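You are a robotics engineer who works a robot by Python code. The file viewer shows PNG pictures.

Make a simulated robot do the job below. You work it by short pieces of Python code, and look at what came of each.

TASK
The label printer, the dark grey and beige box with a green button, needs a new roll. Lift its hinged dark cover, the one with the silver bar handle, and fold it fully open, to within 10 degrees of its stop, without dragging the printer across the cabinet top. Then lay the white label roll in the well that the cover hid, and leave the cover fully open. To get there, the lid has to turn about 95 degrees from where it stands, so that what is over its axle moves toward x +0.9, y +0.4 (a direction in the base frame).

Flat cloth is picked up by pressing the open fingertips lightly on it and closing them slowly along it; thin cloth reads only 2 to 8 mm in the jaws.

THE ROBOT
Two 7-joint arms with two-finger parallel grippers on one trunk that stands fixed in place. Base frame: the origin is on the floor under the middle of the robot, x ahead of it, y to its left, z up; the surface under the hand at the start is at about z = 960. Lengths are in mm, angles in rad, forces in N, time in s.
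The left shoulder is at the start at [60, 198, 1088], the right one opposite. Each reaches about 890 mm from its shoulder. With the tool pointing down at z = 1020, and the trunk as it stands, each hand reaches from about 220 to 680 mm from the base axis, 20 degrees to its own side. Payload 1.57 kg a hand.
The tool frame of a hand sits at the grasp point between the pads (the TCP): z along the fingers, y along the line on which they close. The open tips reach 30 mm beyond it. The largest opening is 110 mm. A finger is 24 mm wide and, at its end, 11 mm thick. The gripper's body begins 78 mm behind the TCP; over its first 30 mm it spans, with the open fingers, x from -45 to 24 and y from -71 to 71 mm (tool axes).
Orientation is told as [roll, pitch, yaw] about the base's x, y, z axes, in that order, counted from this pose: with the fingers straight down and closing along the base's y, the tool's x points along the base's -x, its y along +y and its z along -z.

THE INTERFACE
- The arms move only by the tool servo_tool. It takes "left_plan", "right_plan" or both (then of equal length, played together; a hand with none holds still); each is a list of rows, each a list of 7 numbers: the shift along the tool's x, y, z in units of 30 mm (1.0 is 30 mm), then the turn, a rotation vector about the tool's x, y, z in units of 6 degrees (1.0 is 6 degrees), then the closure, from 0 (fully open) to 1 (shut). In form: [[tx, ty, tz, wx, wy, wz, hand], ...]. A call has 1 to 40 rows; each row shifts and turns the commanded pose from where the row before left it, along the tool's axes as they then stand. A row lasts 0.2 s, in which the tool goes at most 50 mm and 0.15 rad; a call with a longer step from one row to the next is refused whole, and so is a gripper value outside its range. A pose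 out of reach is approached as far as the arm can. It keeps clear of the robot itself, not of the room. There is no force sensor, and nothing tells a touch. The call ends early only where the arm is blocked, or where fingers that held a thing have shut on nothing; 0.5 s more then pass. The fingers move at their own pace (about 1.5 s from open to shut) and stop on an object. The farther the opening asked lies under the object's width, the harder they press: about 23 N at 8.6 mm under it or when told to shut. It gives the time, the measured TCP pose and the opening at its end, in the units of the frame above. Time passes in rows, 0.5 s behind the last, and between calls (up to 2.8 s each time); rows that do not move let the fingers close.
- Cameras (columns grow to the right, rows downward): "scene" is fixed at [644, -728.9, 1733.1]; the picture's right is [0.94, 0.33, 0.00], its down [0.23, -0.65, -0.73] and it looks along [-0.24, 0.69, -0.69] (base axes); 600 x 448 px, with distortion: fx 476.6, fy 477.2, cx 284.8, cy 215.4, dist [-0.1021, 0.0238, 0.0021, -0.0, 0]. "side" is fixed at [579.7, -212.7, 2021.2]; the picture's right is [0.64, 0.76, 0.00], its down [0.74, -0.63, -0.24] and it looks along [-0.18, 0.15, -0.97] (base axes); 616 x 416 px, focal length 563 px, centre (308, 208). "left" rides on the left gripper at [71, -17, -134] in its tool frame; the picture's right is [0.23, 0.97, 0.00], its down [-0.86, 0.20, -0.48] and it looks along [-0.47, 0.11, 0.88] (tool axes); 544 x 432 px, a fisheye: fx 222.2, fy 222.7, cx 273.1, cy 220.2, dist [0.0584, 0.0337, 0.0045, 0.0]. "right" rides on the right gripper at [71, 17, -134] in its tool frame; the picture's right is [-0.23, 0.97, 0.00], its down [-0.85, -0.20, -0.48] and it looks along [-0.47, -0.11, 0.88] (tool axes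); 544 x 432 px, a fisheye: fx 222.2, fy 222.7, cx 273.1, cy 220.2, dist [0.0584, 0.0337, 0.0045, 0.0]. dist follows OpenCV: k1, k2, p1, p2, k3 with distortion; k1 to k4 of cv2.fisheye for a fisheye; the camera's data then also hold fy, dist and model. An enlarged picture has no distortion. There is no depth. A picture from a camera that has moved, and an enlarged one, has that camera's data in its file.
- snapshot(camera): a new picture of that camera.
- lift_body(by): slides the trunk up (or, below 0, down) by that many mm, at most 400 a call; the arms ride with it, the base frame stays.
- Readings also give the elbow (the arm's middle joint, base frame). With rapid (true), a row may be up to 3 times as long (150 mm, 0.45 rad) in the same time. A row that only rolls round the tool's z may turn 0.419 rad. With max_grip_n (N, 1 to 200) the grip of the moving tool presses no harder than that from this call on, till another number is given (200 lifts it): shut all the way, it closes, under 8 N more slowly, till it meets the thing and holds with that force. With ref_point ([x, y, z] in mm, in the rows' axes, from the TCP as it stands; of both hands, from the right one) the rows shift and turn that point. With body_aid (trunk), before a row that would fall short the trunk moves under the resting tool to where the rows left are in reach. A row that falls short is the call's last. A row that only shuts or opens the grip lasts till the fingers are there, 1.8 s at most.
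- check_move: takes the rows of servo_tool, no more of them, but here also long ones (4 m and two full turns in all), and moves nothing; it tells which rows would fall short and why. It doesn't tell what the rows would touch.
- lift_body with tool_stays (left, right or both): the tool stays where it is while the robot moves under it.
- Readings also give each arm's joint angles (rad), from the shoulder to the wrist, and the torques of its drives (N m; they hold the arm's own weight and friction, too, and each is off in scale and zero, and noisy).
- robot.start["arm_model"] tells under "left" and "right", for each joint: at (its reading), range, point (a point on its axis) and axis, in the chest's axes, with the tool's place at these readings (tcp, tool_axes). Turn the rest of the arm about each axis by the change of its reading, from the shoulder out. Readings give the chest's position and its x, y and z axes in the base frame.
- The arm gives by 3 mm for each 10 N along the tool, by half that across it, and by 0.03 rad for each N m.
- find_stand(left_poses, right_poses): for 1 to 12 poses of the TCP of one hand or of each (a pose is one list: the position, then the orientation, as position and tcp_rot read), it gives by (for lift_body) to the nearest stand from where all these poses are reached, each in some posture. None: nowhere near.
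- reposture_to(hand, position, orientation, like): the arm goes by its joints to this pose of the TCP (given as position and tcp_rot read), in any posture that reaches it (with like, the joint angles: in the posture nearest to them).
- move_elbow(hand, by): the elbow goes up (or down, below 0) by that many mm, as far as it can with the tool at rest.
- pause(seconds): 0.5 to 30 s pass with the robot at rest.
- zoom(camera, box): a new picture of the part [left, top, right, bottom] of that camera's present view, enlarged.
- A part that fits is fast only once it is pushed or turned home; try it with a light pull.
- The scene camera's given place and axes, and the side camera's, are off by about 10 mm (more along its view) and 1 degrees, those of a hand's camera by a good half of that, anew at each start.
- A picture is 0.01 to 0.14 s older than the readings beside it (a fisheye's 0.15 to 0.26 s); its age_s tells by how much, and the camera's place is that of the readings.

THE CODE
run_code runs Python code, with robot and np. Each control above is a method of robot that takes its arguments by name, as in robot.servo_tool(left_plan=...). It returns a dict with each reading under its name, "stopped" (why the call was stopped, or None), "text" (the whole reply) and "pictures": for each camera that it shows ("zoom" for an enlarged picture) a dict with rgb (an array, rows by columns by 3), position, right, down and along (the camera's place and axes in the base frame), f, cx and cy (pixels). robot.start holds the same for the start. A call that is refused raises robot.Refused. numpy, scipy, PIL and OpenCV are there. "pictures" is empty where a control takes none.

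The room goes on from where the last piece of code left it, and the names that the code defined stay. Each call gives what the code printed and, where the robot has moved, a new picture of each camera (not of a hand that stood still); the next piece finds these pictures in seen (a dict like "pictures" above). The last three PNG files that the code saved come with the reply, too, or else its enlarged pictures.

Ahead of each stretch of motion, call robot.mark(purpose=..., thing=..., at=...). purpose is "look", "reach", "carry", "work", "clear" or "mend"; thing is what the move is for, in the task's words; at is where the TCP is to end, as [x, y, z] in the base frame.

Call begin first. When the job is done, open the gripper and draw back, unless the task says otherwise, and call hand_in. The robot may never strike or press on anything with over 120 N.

Request:
begin()

```text
The code runs in /workdir/runs/start0.
t: 0.0
left_position: [549.3, 198.6, 1084.7]
left_tcp_rot: [0.001, 0.0, 0.0]
left_grip_width: 109.9
left_joint angles: [-0.527, 0.464, -0.508, 1.375, -0.133, 1.377, 0.091]
left_joint torques: [-4.34, -8.03, 1.01, -8.9, -0.06, -0.07, 0.09]
left_elbow: [211.9, 221.4, 1356.9]
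right_position: [434.2, -197.8, 1085.2]
right_tcp_rot: [0.0, 0.002, -0.001]
right_grip_width: 110.1
right_joint angles: [-0.204, 0.056, 0.016, 1.859, -0.354, 1.321, 0.325]
right_joint torques: [-2.09, -12.57, 2.08, -8.36, -0.15, -0.02, -0.22]
right_elbow: [110.3, -292.6, 1382.3]
trunk travel left (down, up): [-536.0, 54.0]
chest position: [1.1, -0.2, 1088.2]
chest axes: [[1.0, 0.0, -0.0016], [0.0, 1.0, 0.0001], [0.0016, -0.0001, 1.0]]
at 0 s; pictures: scene, right, left, side
```

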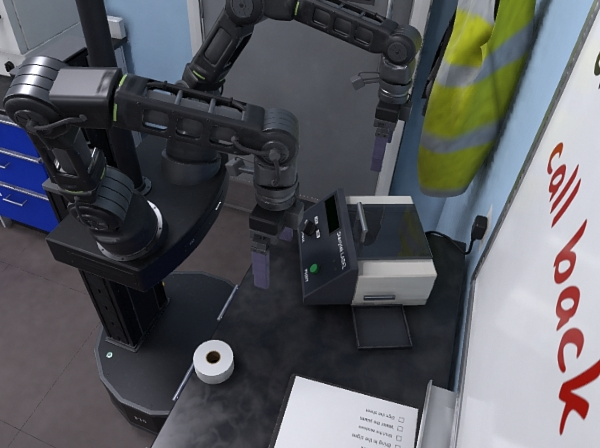

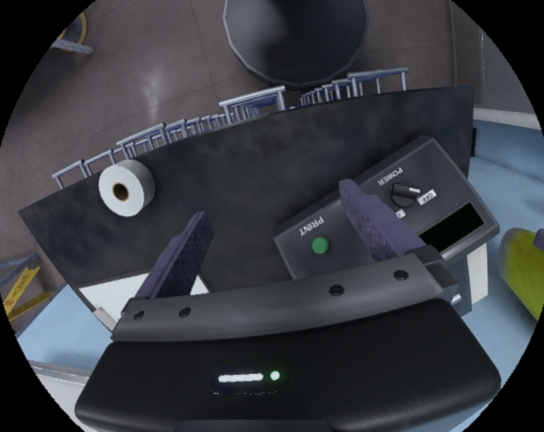

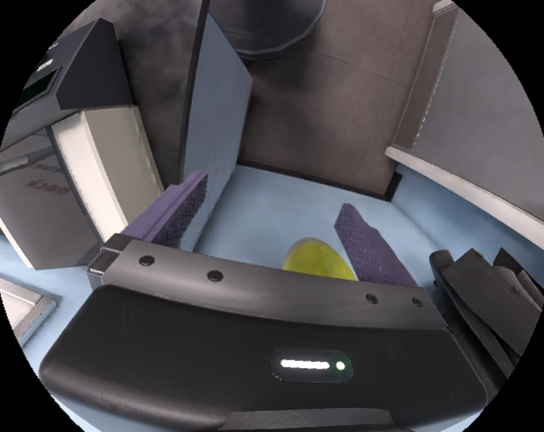

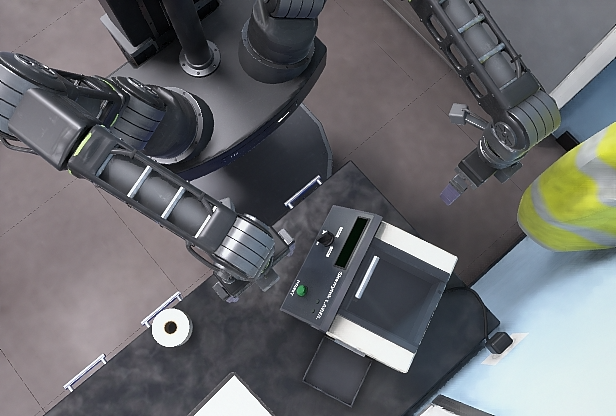

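```python
import json
print(robot.start.keys())
print(robot.start['arm_model'])
for k,p in robot.start['pictures'].items():
    print(k,{a:b for a,b in p.items() if a!='rgb'})
z1=robot.zoom(camera='side',box=[270,190,480,415])
z2=robot.zoom(camera='scene',box=[285,170,460,360])
for z in (z1,z2):
    print(z['text']); p=z['pictures']['zoom']; print(p['rgb'].shape,{a:b for a,b in p.items() if a!='rgb'})
```

```text
dict_keys(['stopped', 'text', 't', 'left_position', 'left_tcp_rot', 'left_grip_width', 'left_joint angles', 'left_joint torques', 'left_elbow', 'right_position', 'right_tcp_rot', 'right_grip_width', 'right_joint angles', 'right_joint torques', 'right_elbow', 'trunk travel left (down, up)', 'chest position', 'chest axes', 'pictures', 'arm_model'])
{'left': {'at': [-0.52691, 0.46356, -0.50719, 1.37497, -0.13299, 1.37741, 0.09023], 'range': [[-2.25147, 2.25147], [-1.46608, 2.05949], [-2.56563, 2.56563], [0.03491, 2.56563], [-2.86234, 2.86234], [-1.41372, 1.41372], [-3.00197, 3.00197]], 'point': [[58.5, 143.6, -150.3], [58.3, 198.6, 0.3], [93.9, 207.4, 85.1], [210.1, 224.1, 269.5], [322.1, 218.8, 284.3], [544.9, 198.6, 241.3], [545.1, 198.6, 171.3]], 'axis': [[-0.0015, 0.343, 0.9393], [0.5033, 0.8119, -0.2957], [-0.3851, -0.0956, -0.9179], [0.0643, 0.9894, -0.13], [-0.978, 0.0884, 0.1891], [0.09, 0.9959, 0.0002], [-0.0031, 0.0001, 1.0]], 'slides': [False, False, False, False, False, False, False], 'tcp': [545.6, 198.6, -1.7], 'tool_axes': [[-1.0, -0.0001, -0.0031], [-0.0001, 1.0, -0.0001], [0.0031, -0.0001, -1.0]]}, 'right': {'at': [-0.20385, 0.05603, 0.01536, 1.8593, -0.3536, 1.32069, 0.32376], 'range': [[-2.25147, 2.25147], [-1.46608, 2.05949], [-2.56563, 2.56563], [0.03491, 2.56563], [-2.86234, 2.86234], [-1.41372, 1.41372], [-3.00197, 3.00197]], 'point': [[58.5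, -143.3, -150.2], [58.3, -198.3, 0.4], [63.2, -228.9, 87.4], [109.9, -292.3, 291.3], [220.2, -268.5, 297.8], [429.6, -198.2, 241.9], [429.8, -198.2, 171.9]], 'axis': [[0.0015, 0.3428, -0.9394], [-0.203, 0.92, 0.3353], [0.0534, -0.3316, 0.9419], [-0.218, 0.9167, 0.335], [0.9191, 0.3083, -0.2456], [-0.3182, 0.948, -0.0007], [0.0022, 0.0, -1.0]], 'slides': [False, False, False, False, False, False, False], 'tcp': [430.1, -198.3, -1.1], 'tool_axes': [[-1.0, 0.0, -0.0022], [0.0, 1.0, 0.0], [0.0022, 0.0, -1.0]]}}
scene {'position': array([ 644. , -728.9, 1733.1]), 'right': array([0.9446, 0.3282, 0.    ]), 'down': array([ 0.2253, -0.6485, -0.7271]), 'along': array([-0.2386,  0.6868, -0.6866]), 'f': 476.6, 'cx': 284.8, 'cy': 215.4, 'fy': 477.2, 'dist': array([-0.1021,  0.0238,  0.0021, -0.    ,  0.    ]), 'model': 'radial', 'age_s': 0.078}
right {'position': array([ 360.9, -180.5, 1220.6]), 'right': array([ 2.268e-01,  9.739e-01, -2.000e-04]), 'down': array([ 0.8556, -0.1991,  0.4779]), 'along': array([ 0.4654, -0.1086, -0.8785]), 'f': 222.2, 'cx': 273.1, 'cy': 220.2, 'fy': 222.7, 'dist': array([0.0584, 0.0337, 0.0045, 0.    ]), 'model': 'fisheye', 'age_s': 0.222}
left {'position': array([ 477.3,  181.4, 1218.8]), 'right': array([-2.273e-01,  9.738e-01,  3.000e-04]), 'down': array([0.8548, 0.1994, 0.479 ]), 'along': array([ 0.4664,  0.1092, -0.8778]), 'f': 222.2, 'cx': 273.1, 'cy': 220.2, 'fy': 222.7, 'dist': array([0.0584, 0.0337, 0.0045, 0.    ]), 'model': 'fisheye', 'age_s': 0.169}
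side {'position': array([ 579.7, -212.7, 2021.2]), 'right': array([0.6441, 0.7649, 0.    ]), 'down': array([ 0.743 , -0.6257, -0.2377]), 'along': array([-0.1818,  0.1531, -0.9713]), 'f': 562.9, 'cx': 308.0, 'cy': 208.0, 'age_s': 0.117}
1.85 times; it has an f, cx and cy of its own
(416, 616, 3) {'position': array([ 579.7, -212.7, 2021.2]), 'right': array([0.6441, 0.7649, 0.    ]), 'down': array([ 0.743 , -0.6257, -0.2377]), 'along': array([-0.1818,  0.1531, -0.9713]), 'f': 1040.7, 'cx': 184.1, 'cy': 33.3, 'age_s': 0.117}
2.31 times; it has an f, cx and cy of its own
(447, 600, 3) {'position': array([ 644. , -728.9, 1733.1]), 'right': array([0.9446, 0.3282, 0.    ]), 'down': array([ 0.2253, -0.6485, -0.7271]), 'along': array([-0.2386,  0.6868, -0.6866]), 'f': 1100.6, 'cx': 92.9, 'cy': 106.6, 'age_s': 0.078}
at 0 s; pictures: 002_zoom.png, 003_zoom.png
```

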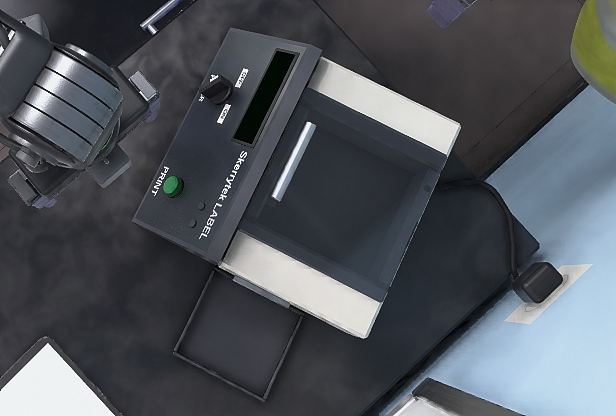

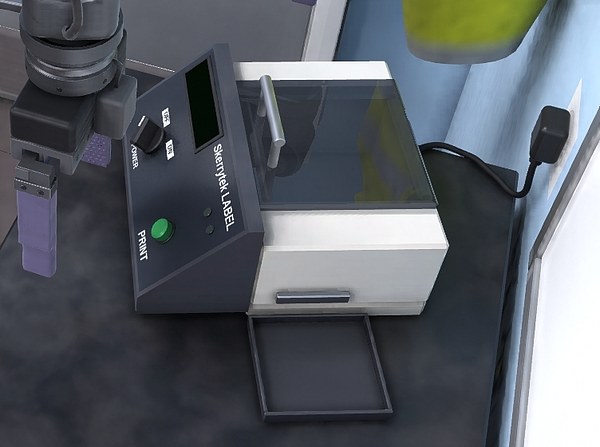

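```python
Z={}
Z['s1']=z1['pictures']['zoom'];Z['c1']=z2['pictures']['zoom']
Z['s2']=robot.zoom(camera='side',box=[325,225,475,365])['pictures']['zoom']
Z['c2']=robot.zoom(camera='scene',box=[340,190,445,270])['pictures']['zoom']
Z['c3']=robot.zoom(camera='scene',box=[165,325,265,400])['pictures']['zoom']
Z['s3']=robot.zoom(camera='side',box=[122,293,224,362])['pictures']['zoom']
from PIL import Image
def sv(name,p,s=2,gamma=1.0):
    a=p['rgb'] if isinstance(p,dict) else p
    a=(255*(a/255.)**gamma).astype(np.uint8)
    im=Image.fromarray(a); im=im.resize((int(im.width*s),int(im.height*s)),Image.LANCZOS); im.save(name)
sv('s2.png',Z['s2'],2,0.65); sv('c2.png',Z['c2'],2,0.65)
Image.fromarray(np.hstack([Z['c3']['rgb'][:416],Z['s3']['rgb'][:416]])).save('roll.png')
for k in Z: print(k,Z[k]['rgb'].shape,Z[k]['f'],Z[k]['cx'],Z[k]['cy'])
```

```text
s1 (416, 616, 3) 1040.7 184.1 33.3
c1 (447, 600, 3) 1100.6 92.9 106.6
s2 (416, 616, 3) 1672.5 34.6 -50.5
c2 (447, 600, 3) 2633.8 -300.9 142.2
c3 (447, 600, 3) 2734.2 707.5 -630.8
s3 (416, 616, 3) 3393.5 1121.9 -512.5
at 0 s; pictures: s2.png, c2.png, roll.png
```

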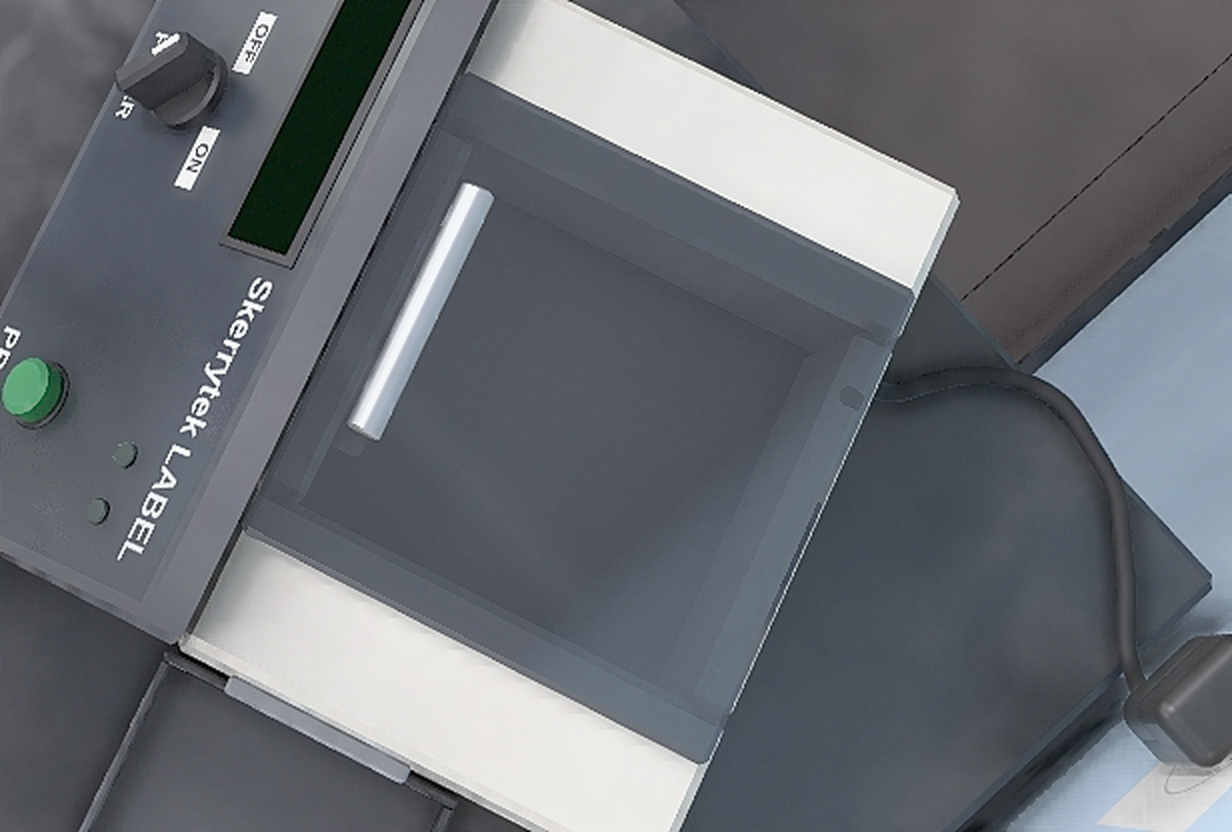

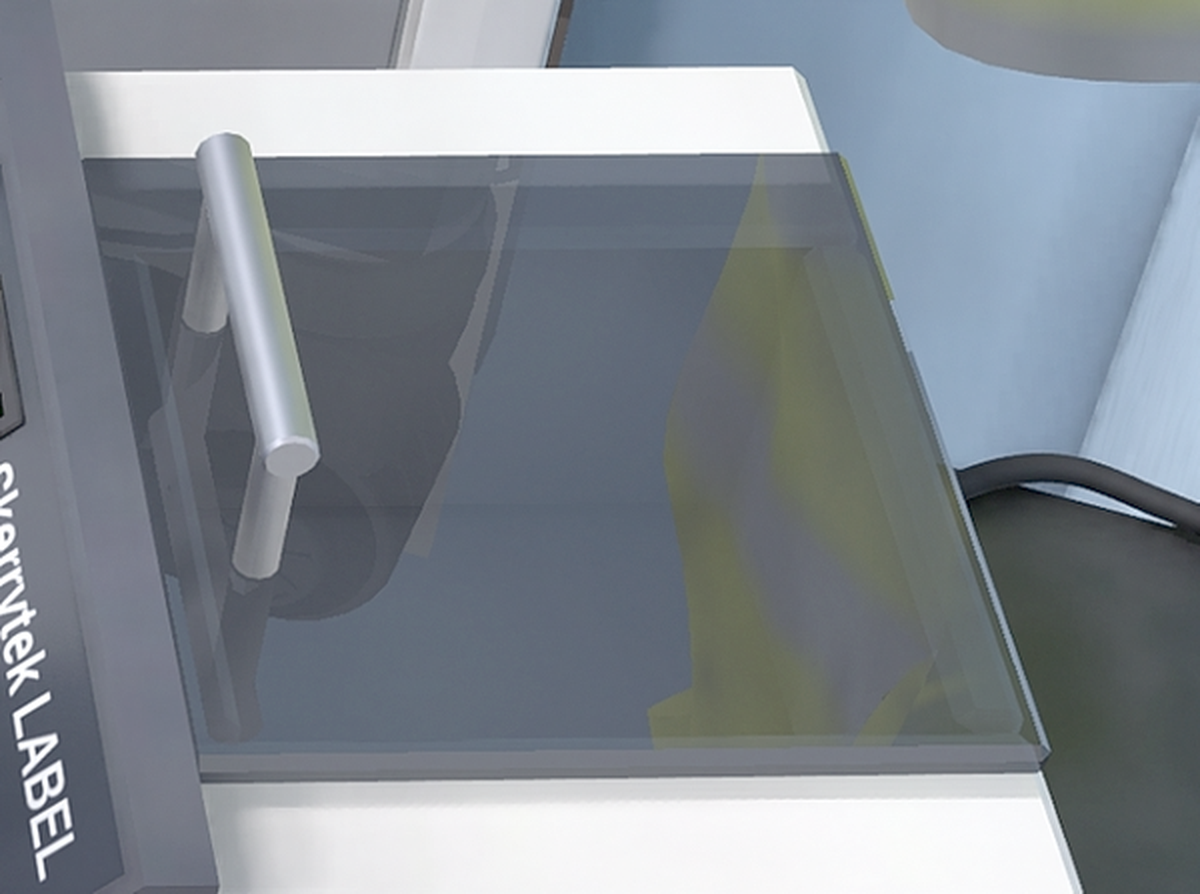

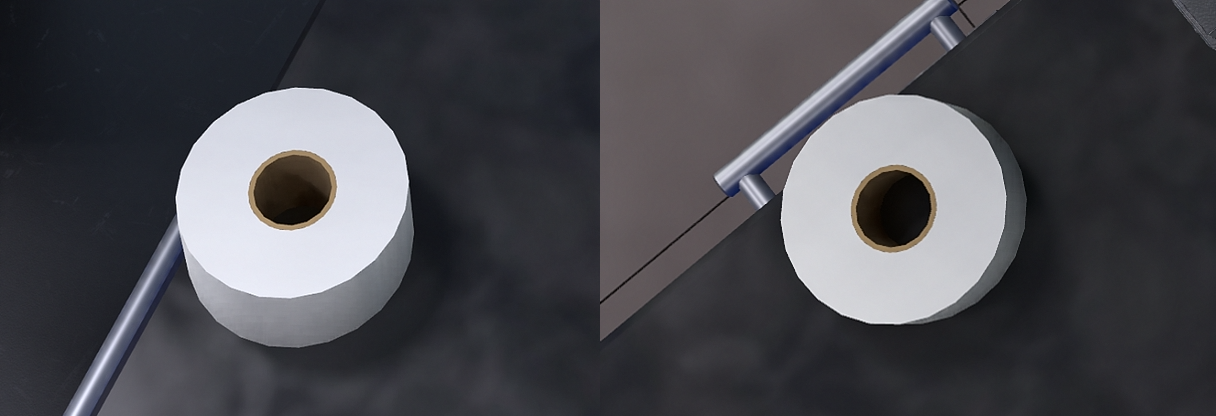

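```python
import cv2
from scipy.spatial.transform import Rotation as Rot
def ray(p,u,v):
    fy=p.get('fy',p['f'])
    K=np.array([[p['f'],0,p['cx']],[0,fy,p['cy']],[0,0,1.]])
    pt=np.array([[[u,v]]],float)
    m=p.get('model')
    if m=='fisheye': x,y=cv2.fisheye.undistortPoints(pt,K,np.array(p['dist']))[0,0]
    elif m=='radial': x,y=cv2.undistortPoints(pt,K,np.array(p['dist']))[0,0]
    else: x,y=(u-p['cx'])/p['f'],(v-p['cy'])/fy
    d=x*p['right']+y*p['down']+p['along']
    return np.array(p['position'],float),d/np.linalg.norm(d)
def tri(rs):
    A=np.zeros((3,3));b=np.zeros(3)
    for o,d in rs:
        M=np.eye(3)-np.outer(d,d);A+=M;b+=M@o
    X=np.linalg.solve(A,b)
    return X,[round(float(np.linalg.norm(np.cross(X-o,d))),1) for o,d in rs]
def onz(p,u,v,z):
    o,d=ray(p,u,v);return o+d*(z-o[2])/d[2]
def proj(p,X):
    X=np.atleast_2d(X)-p['position']
    c=np.stack([X@p['right'],X@p['down'],X@p['along']],1)
    fy=p.get('fy',p['f']);K=np.array([[p['f'],0,p['cx']],[0,fy,p['cy']],[0,0,1.]])
    m=p.get('model')
    if m=='fisheye': return cv2.fisheye.projectPoints(c[None],np.zeros(3),np.zeros(3),K,np.array(p['dist']))[0][0]
    if m=='radial': return cv2.projectPoints(c,np.zeros(3),np.zeros(3),K,np.array(p['dist']))[0][:,0]
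    return np.stack([c[:,0]/c[:,2]*p['f']+p['cx'],c[:,1]/c[:,2]*fy+p['cy']],1)
np.set_printoptions(precision=1,suppress=True)
pairs={'h_near':((364,432),(291,458)),'h_far':((478,191),(223,147)),
'lid_back_near':((706,762),(1040,745)),'lid_back_far':((912,290),(840,154)),
'body_back_far':((955,188),(795,67)),'lid_front_far':((468,72),(83,158)),'lid_front_near':((245,530),(200,757))}
for k,(a,b) in pairs.items():
    print(k,*tri([ray(Z['s2'],a[0]/2,a[1]/2),ray(Z['c2'],b[0]/2,b[1]/2)]))
print('roll top',*tri([ray(Z['c3'],292,190),ray(Z['s3'],894-600,208)]))
P0=robot.start['pictures']
print('roll top',*tri([ray(Z['c3'],292,190),ray(Z['s3'],894-600,208),ray(P0['right'],120.5,191.5)]))
print('green',*tri([ray(Z['s1'],172,185),ray(Z['c1'],161,229)]),*tri([ray(Z['s1'],172,185),ray(Z['c1'],161,229),ray(P0['right'],320,245)]))
Z['r1']=robot.zoom(camera='right',box=[260,125,510,300])['pictures']['zoom']
Z['l1']=robot.zoom(camera='left',box=[0,10,220,290])['pictures']['zoom']
sv('r0.png',P0['right'],2.4,0.7);sv('l0.png',P0['left'],2.4,0.7); sv('l1.png',Z['l1'],2,0.7)
```

```text
h_near [ 578.1 -104.  1116.8] [4.3, 4.3]
h_far [ 550.3  -38.1 1121.9] [5.3, 5.3]
lid_back_near [ 705.8  -86.6 1074.5] [4.5, 4.5]
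lid_back_far [ 650.6   44.8 1079.6] [7.4, 7.4]
body_back_far [ 638.5   76.7 1071.5] [8.1, 8.1]
lid_front_far [ 521.8  -11.  1087.9] [5.3, 5.3]
lid_front_near [ 576.  -142.8 1083.3] [3.5, 3.5]
roll top [ 397.9 -377.5 1015.1] [3.4, 3.4]
roll top [ 396.4 -375.2 1006.3] [4.8, 4.3, 2.9]
green [ 503.2 -161.  1046.5] [2.0, 2.0] [ 500.8 -160.1 1038.3] [0.9, 5.7, 5.0]
at 0 s; pictures: r0.png, l0.png, l1.png
```

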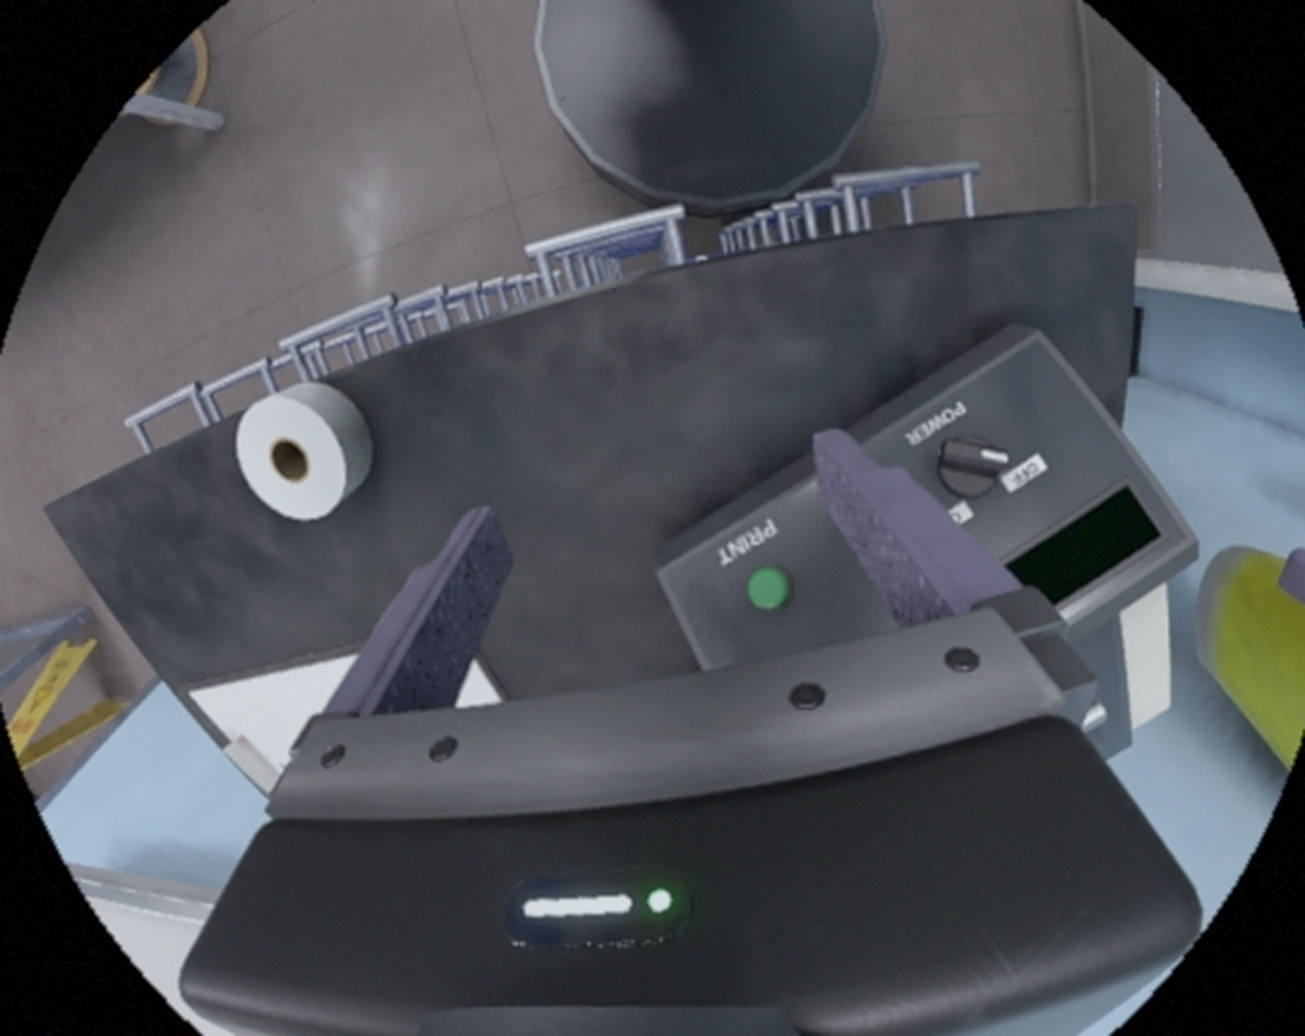

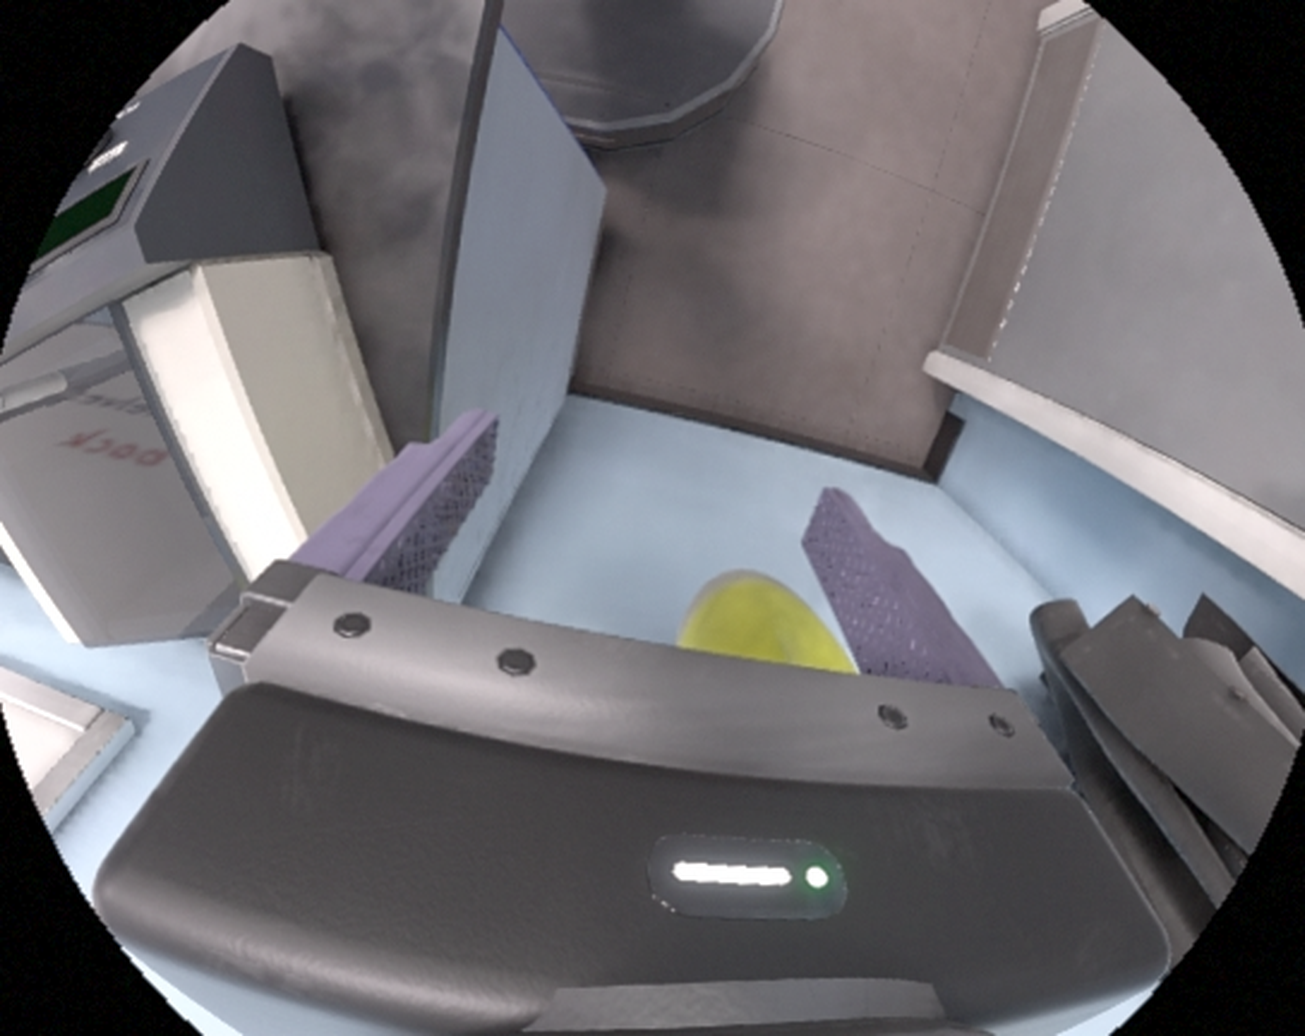

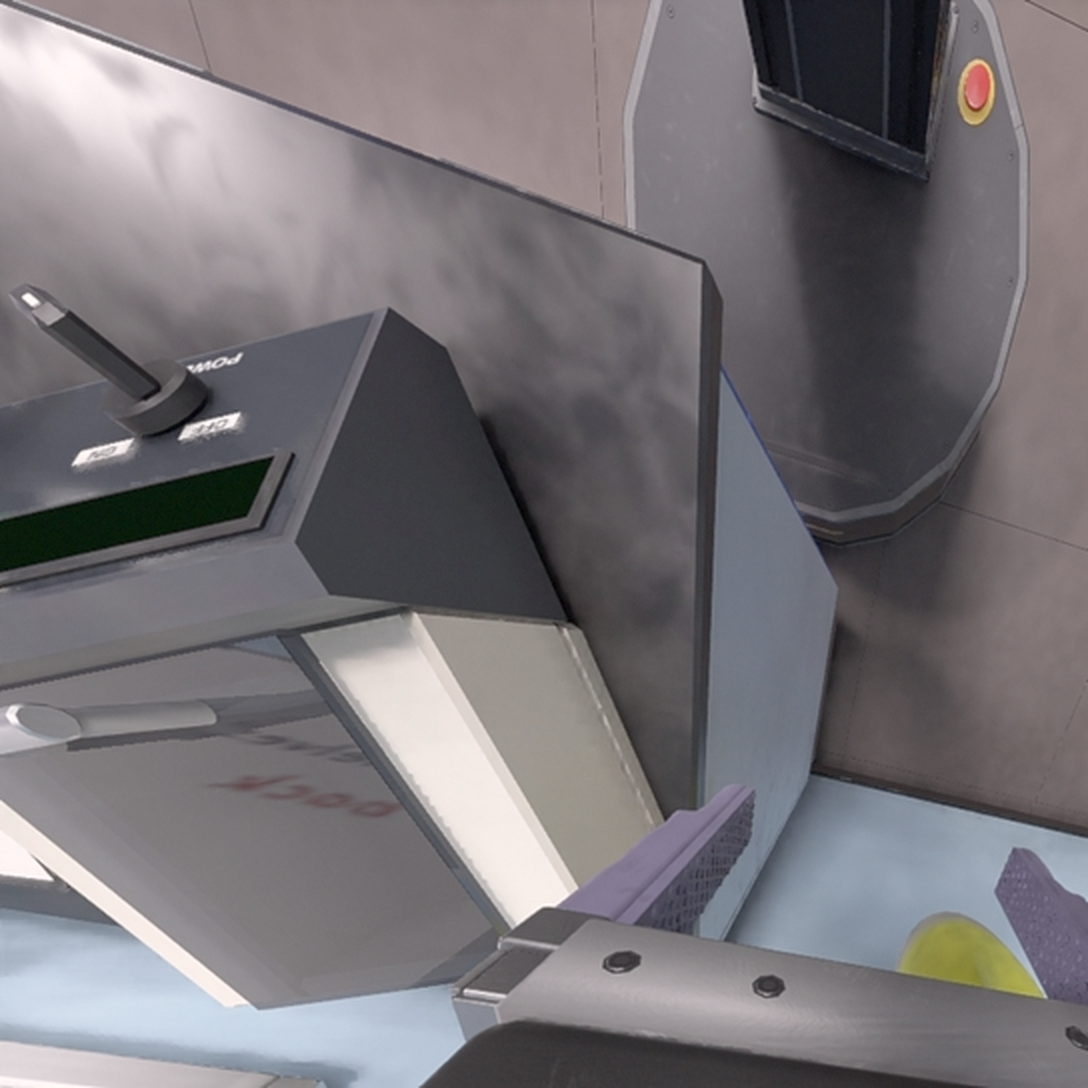

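```python
Z['c4']=robot.zoom(camera='scene',box=[235,180,375,315])['pictures']['zoom']
Z['s4']=robot.zoom(camera='side',box=[205,195,400,340])['pictures']['zoom']
sv('c4.png',Z['c4'],2,0.65); sv('s4.png',Z['s4'],2,0.65); sv('r1.png',Z['r1'],2,0.7)
print(Z['r1']['rgb'].shape,{a:b for a,b in Z['r1'].items() if a!='rgb'})
```

```text
(544, 544, 3) {'position': array([ 360.9, -180.5, 1220.6]), 'right': array([ 0.2,  1. , -0. ]), 'down': array([ 0.9, -0.2,  0.5]), 'along': array([ 0.5, -0.1, -0.9]), 'f': 333.1, 'cx': 20.5, 'cy': 290.3, 'age_s': 0.222}
at 0 s; pictures: c4.png, s4.png, r1.png
```

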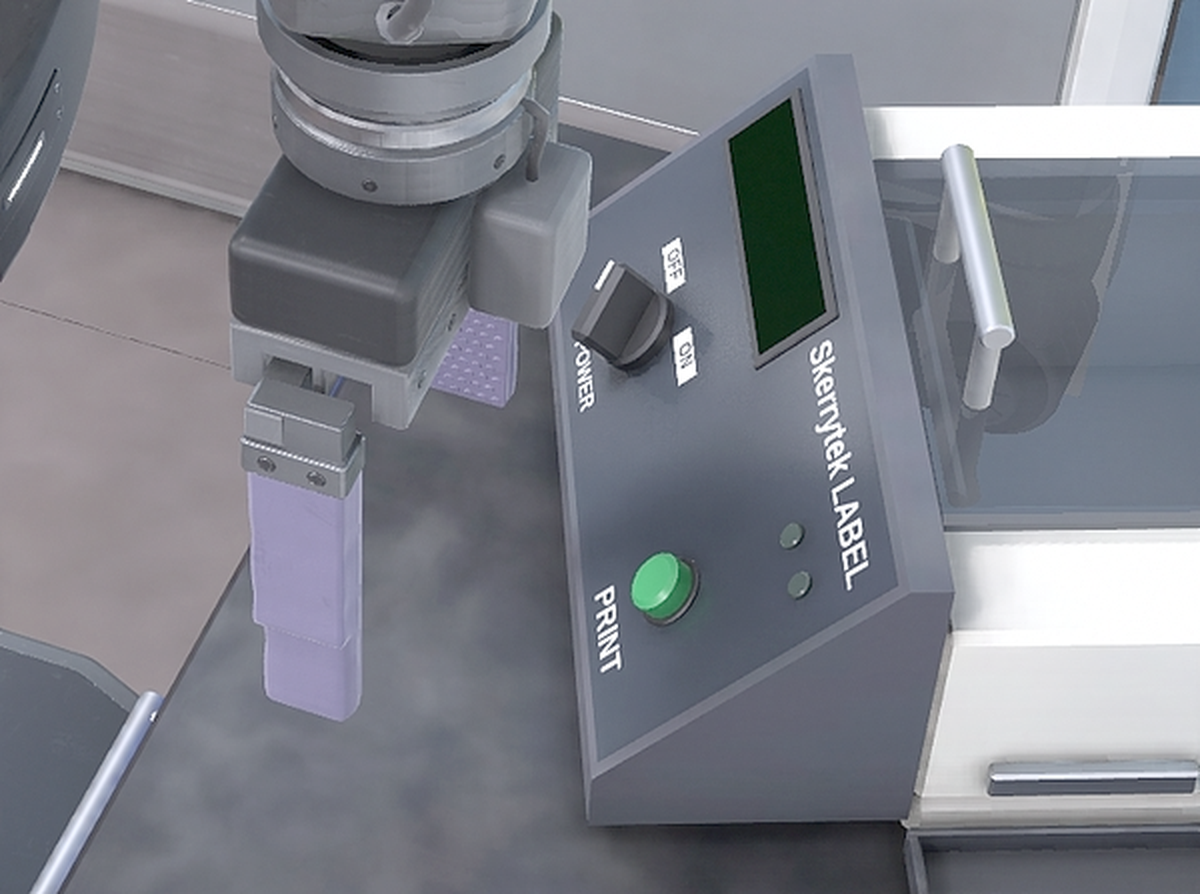

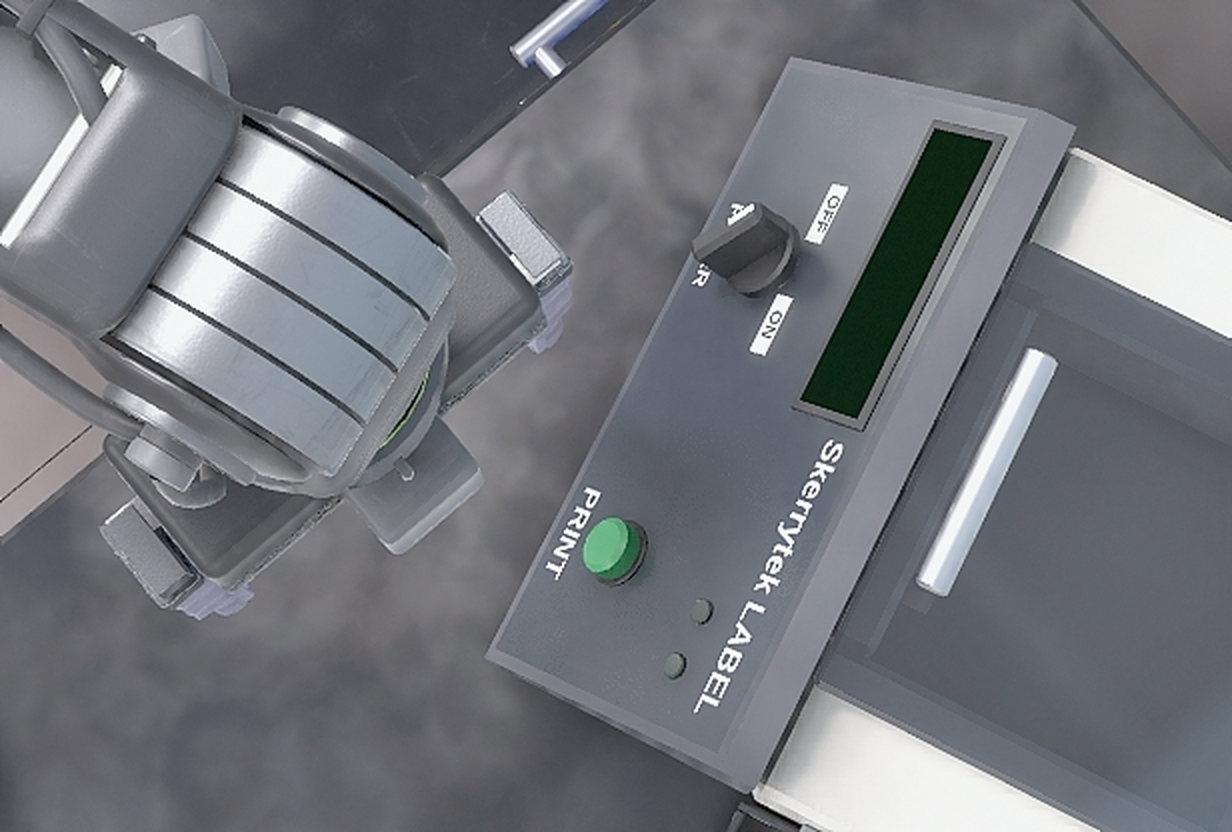

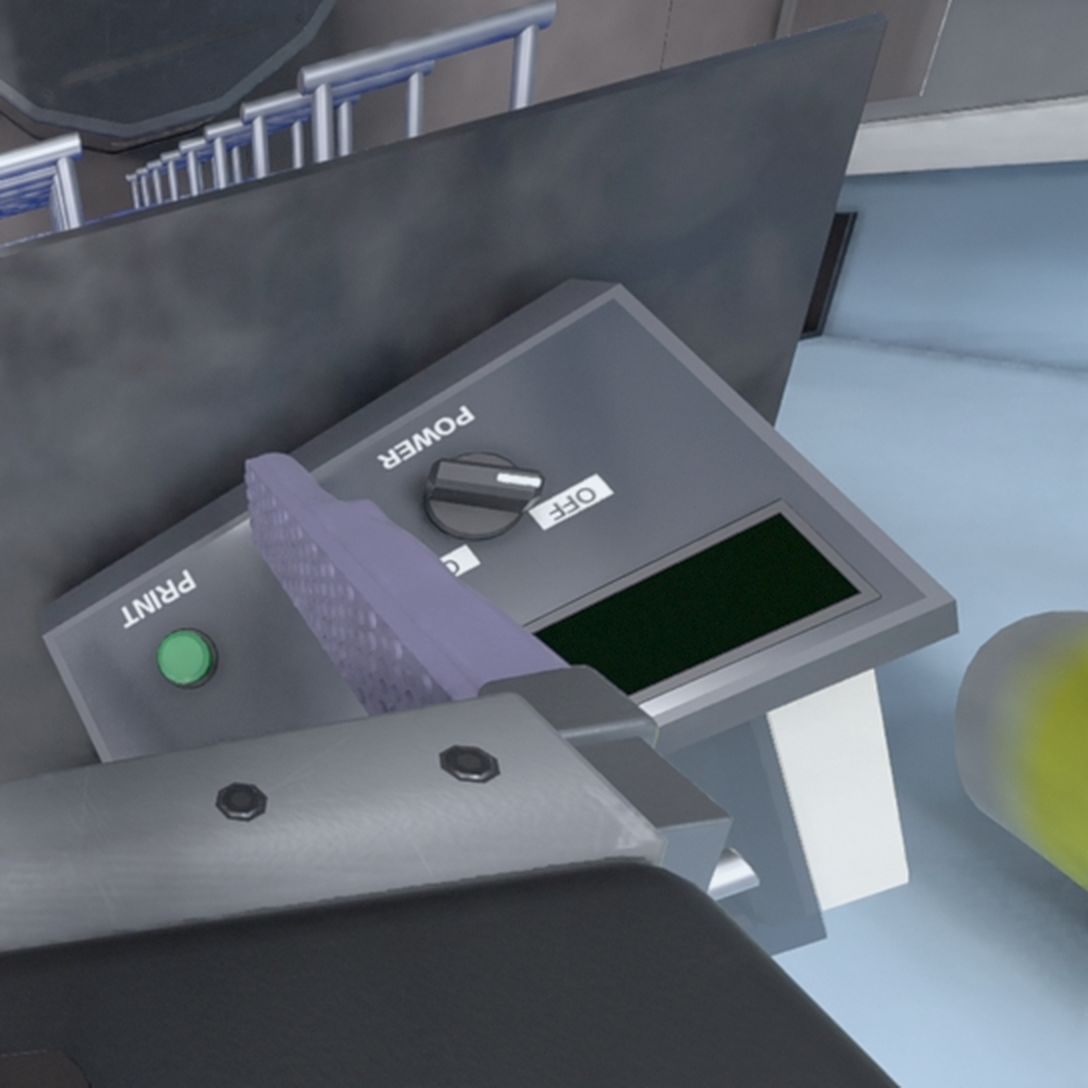

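```python
Z['c5']=robot.zoom(camera='scene',box=[330,90,440,180])['pictures']['zoom']
Z['s5']=robot.zoom(camera='side',box=[410,140,520,220])['pictures']['zoom']
sv('c5.png',Z['c5'],2,0.65); sv('s5.png',Z['s5'],2,0.65); sv('c1.png',Z['c1'],2,0.65)
```

```text
at 0 s; pictures: c5.png, s5.png, c1.png
```

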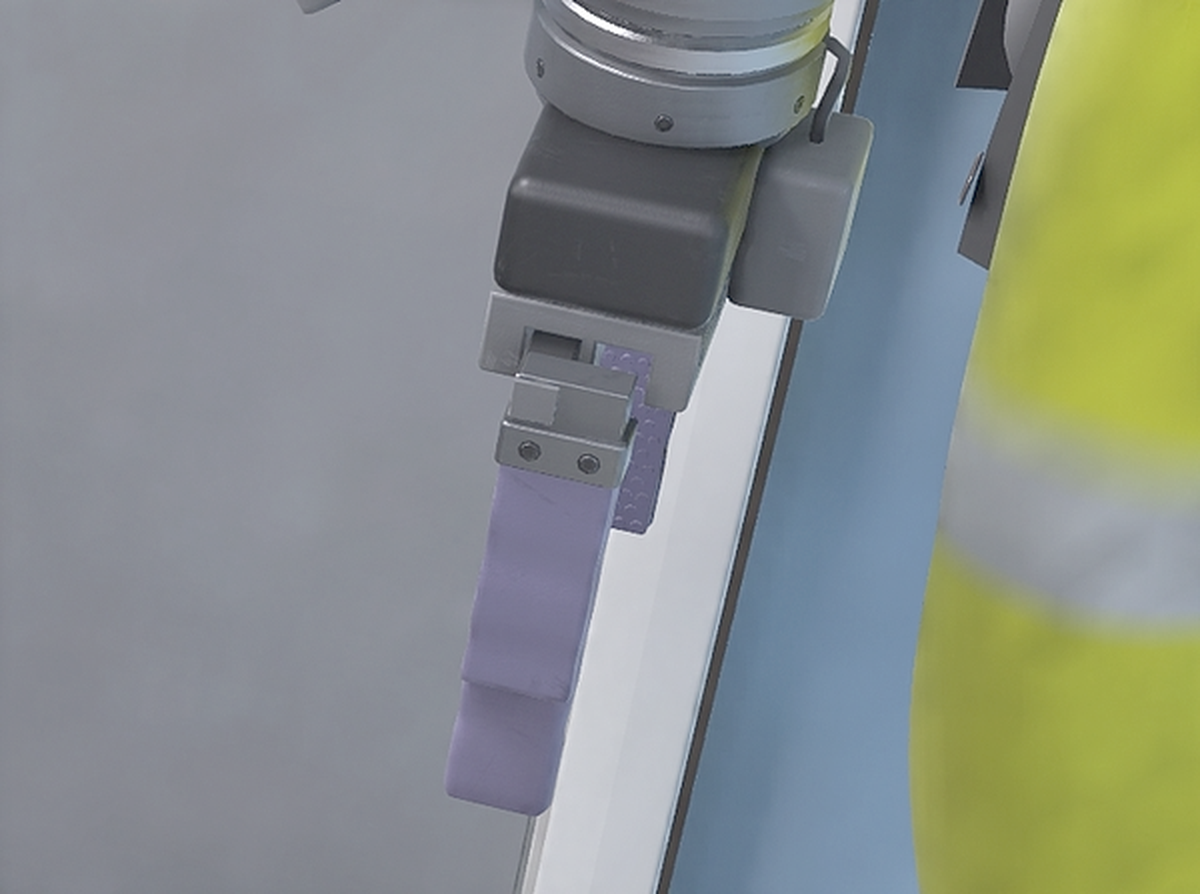

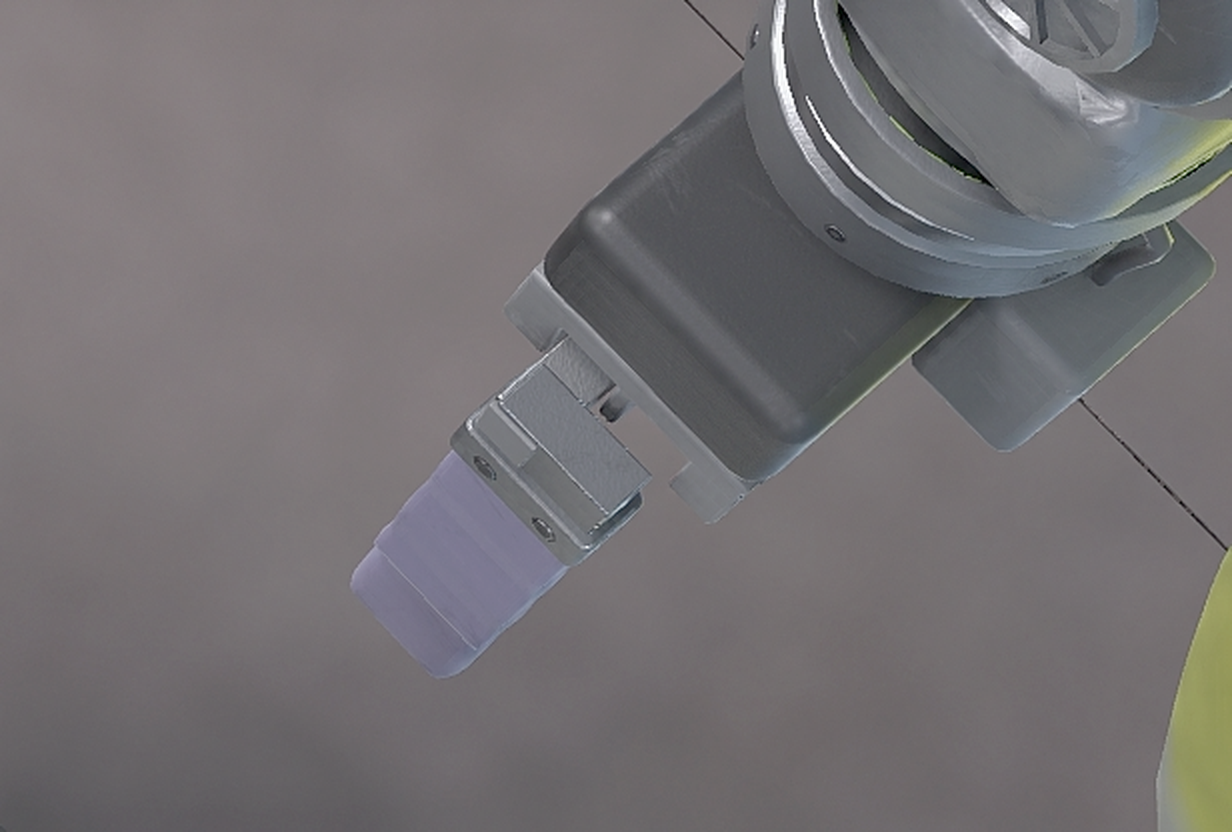

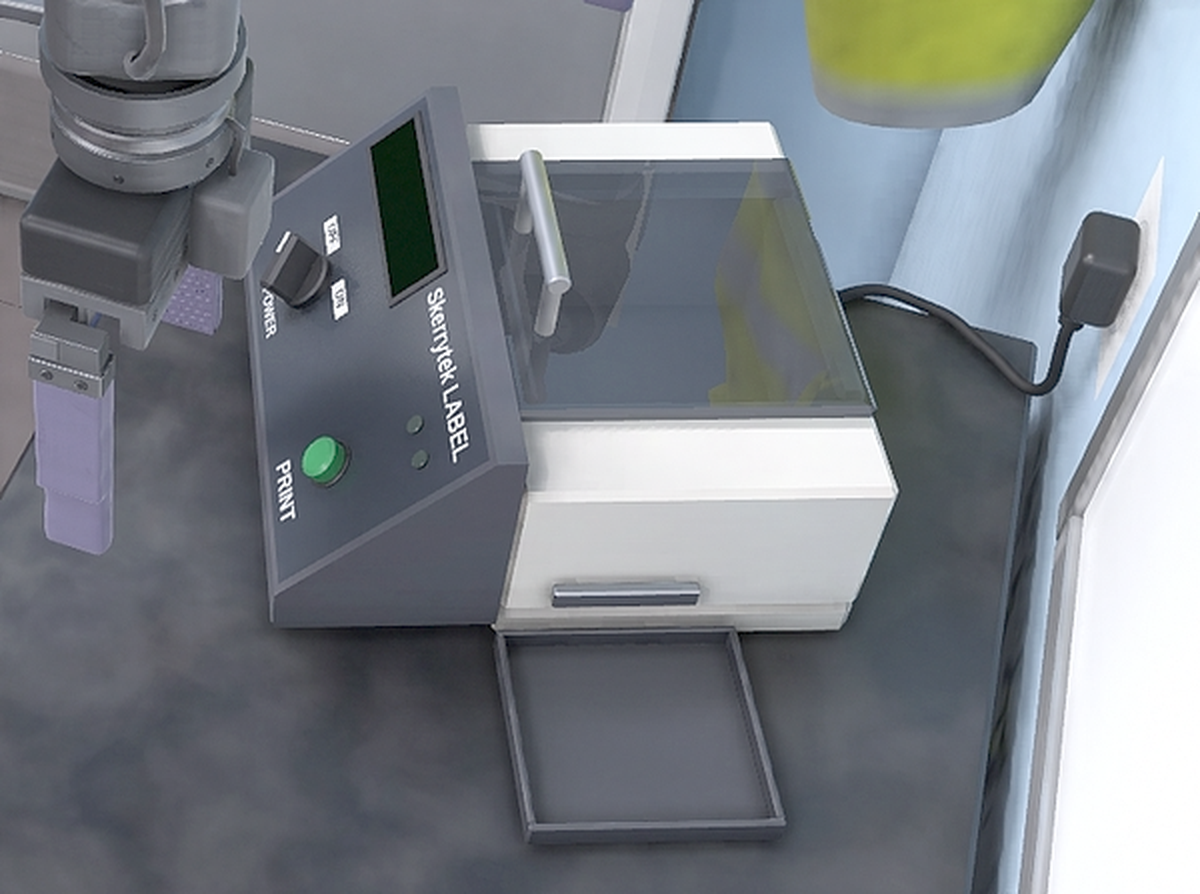

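```python
from scipy.optimize import least_squares
R0=np.diag([-1.,1,-1])
def Rtool(rpy): return Rot.from_euler('xyz',rpy).as_matrix()@R0
def rpy_of(R): return Rot.from_matrix(R@R0.T).as_euler('xyz')
Z['r0']=P0['right'];Z['l0']=P0['left'];Z['s0']=P0['side'];Z['c0']=P0['scene']
st=robot.start
poseL=(np.array(st['left_position']),Rtool(st['left_tcp_rot']));poseR=(np.array(st['right_position']),Rtool(st['right_tcp_rot']))
HP={'r0':poseR,'r1':poseR,'l0':poseL,'l1':poseL}
SC={k:2 for k in Z};SC.update(r0=2.4,l0=2.4,s0=1,c0=1,c3=1,s3=1)
obs={
'green':dict(c4=(659,583),s4=(610,547),r1=(185,657)),
'dFL':dict(c4=(728,141),s4=(932,128),r1=(781,513),l1=(274,456)),
'dFH':dict(c4=(791,97),s4=(993,140),r1=(859,593),l1=(246,515)),
'dNL':dict(c4=(761,354),s4=(801,402)),'dNH':dict(c4=(826,312),s4=(856,418)),
'pFF':dict(s4=(791,57),r1=(620,283),l1=(387,307)),
'pFN':dict(c4=(590,779),s4=(486,657),r1=(43,637)),
'pTFf':dict(c4=(817,55),s4=(1042,110),r1=(957,601),l1=(297,543)),
'pTFb':dict(c4=(851,55),s4=(1076,127),r1=(958,631),l1=(329,596)),
'pTNb':dict(c4=(952,592),s4=(749,793)),
'bodyBF':dict(c2=(795,67),s2=(955,188),r1=(908,882)),
'lidBF':dict(s2=(912,290),c2=(840,154),r1=(826,937)),
'lidBN':dict(s2=(706,762),c2=(1040,745),l1=(258,1008)),
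'hF':dict(l1=(43,722),s2=(478,191),c2=(223,150)),
'hN':dict(c2=(290,458),s2=(364,433)),
'led1':dict(c4=(791,534),s4=(701,610)),'led2':dict(c4=(798,584),s4=(674,665)),
'roll':dict(c3=(292,190),s3=(294,208),r0=(290,460)),
'tabFL':dict(r1=(884,15),l1=(703,262),s0=(350,160)),
}
# points fixed in the tool frame: prior, sigma, observations (pic, pose, px)
tp={'scr1':([6,-70,-55],[2,8,15],[('c5',poseL,(529,450)),('s5',poseL,(484,466)),('c4',poseR,(266,464))]),
'scr2':([-6,-70,-55],[2,8,15],[('c5',poseL,(589,463)),('s5',poseL,(543,527)),('c4',poseR,(316,478))]),
'tip':([0,-62,29.5],[.5,2.5,1],[('c5',poseL,(495,806)),('s5',poseL,(393,635)),('c4',poseR,(305,711))]),
'tipin':([-10,55,29.5],[1.5,1,1],[('c5',poseL,(648,533)),('c4',poseR,(505,406))])}
CI={'c':0,'s':1,'r':2,'l':3}
def corr(k,cp,p=None,pose=None):
    p=dict(Z[k] if p is None else p);c=cp[CI[k[0]]]
    dR=Rot.from_rotvec(c[3:]).as_matrix();dt=c[:3]
    if k[0] in 'rl':
        Rt=(HP[k] if pose is None else pose)[1];dR=Rt@dR@Rt.T;dt=Rt@dt
    p['position']=p['position']+dt
    for a in('right','down','along'):p[a]=dR@p[a]
    return p
def BA(extra=None):
    names=list(obs);tn=list(tp)
    X0=[tri([ray(Z[k],u/SC[k],v/SC[k]) for k,(u,v) in obs[n].items()])[0] for n in names]
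    x0=np.r_[np.zeros(24),np.ravel(X0),np.ravel([tp[n][0] for n in tn])]
    def res(x,show=False):
        cp=x[:24].reshape(4,6);X=x[24:].reshape(-1,3);r=[]
        C={k:corr(k,cp) for k in Z}
        for i in range(4):
            s=1 if i<2 else .55
            r+=list(cp[i,:3]/(7*s))+list(cp[i,3:]/(0.011*s))
        def e(k,Xw,px):
            d=proj(C[k],Xw)[0]-np.array(px)/SC[k]
            dist=np.linalg.norm(Xw-C[k]['position'])
            return d/np.hypot(0.8,0.5*Z[k]['f']/dist)
        for i,n in enumerate(names):
            for k,px in obs[n].items():
                d=e(k,X[i],px);r+=list(d)
                if show and np.abs(d).max()>1.5: print('  res',n,k,d)
        for j,n in enumerate(tn):
            T=X[len(names)+j];r+=list((T-tp[n][0])/tp[n][1])
            for k,po,px in tp[n][2]:
                d=e(k,po[0]+po[1]@T,px)/1.5;r+=list(d)
                if show and np.abs(d).max()>1.5: print('  res',n,k,d)
        D=dict(zip(names+tn,X))
        for a,b in[('hF','hN'),('lidBF','lidBN'),('pTFb','pTNb'),('pTFf','pTFb'),('pFF','pFN'),('dFL','dNL'),('dFH','dNH')]: r.append((D[a][2]-D[b][2])/1.)
        if extra: r+=extra(D)
        return np.array(r)
    s=least_squares(res,x0,loss='soft_l1',x_scale='jac');res(s.x,True)
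    return s.x[:24].reshape(4,6),dict(zip(names+tn,s.x[24:].reshape(-1,3)))
cp,D=BA()
print(cp[:,:3],np.degrees(cp[:,3:]))
for n in D:print(n,D[n])
for a,b in[('hF','hN'),('lidBF','lidBN'),('pTFb','pTNb'),('pFF','pFN')]:
    d=D[a]-D[b];print(a,np.linalg.norm(d),np.degrees(np.arctan2(-d[0],d[1])))
```

```text
res bodyBF s2 [0.1 2.1]
[[-3.1 -2.9 -9.2]
 [ 2.9  2.9  9.6]
 [ 2.3  0.5  3.4]
 [-2.8  0.4  1.9]] [[-0.2 -1.2  1.4]
 [-0.3  0.1 -0.7]
 [-0.1  0.5  0.3]
 [-0.3  0.1 -0.2]]
green [ 501.  -161.5 1022.4]
dFL [ 470.9   -2.3 1050.6]
dFH [ 487.5    4.6 1068.5]
dNL [ 508.   -90.1 1051. ]
dNH [ 524.   -83.1 1068.6]
pFF [415.2 -10.1 993.2]
pFN [ 499.3 -212.8  993. ]
pTFf [ 490.7   21.7 1074. ]
pTFb [ 501.4   25.8 1073.9]
pTNb [ 585.4 -179.2 1074.9]
bodyBF [ 638.    79.9 1053.7]
lidBF [ 650.1   47.6 1062.6]
lidBN [ 706.2  -88.4 1063.2]
hF [ 547.6  -34.1 1097.8]
hN [ 576.6 -103.5 1097.6]
led1 [ 535.7 -154.5 1051.4]
led2 [ 542.7 -171.3 1051.4]
roll [ 394.1 -383.5  987.1]
tabFL [362.8  83.5 956.8]
scr1 [  6.7 -72.1 -71.4]
scr2 [ -6.3 -72.  -71.4]
tip [  0.1 -66.3  29.5]
tipin [-11.   55.4  29.3]
hF 75.25873512616884 22.68240010551207
lidBF 147.16234170720347 22.431189360180177
pTFb 221.52662004531658 22.28782544562107
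pFF 219.47318502218366 22.54151452266782
at 0 s; pictures: none, as the robot has not moved
```

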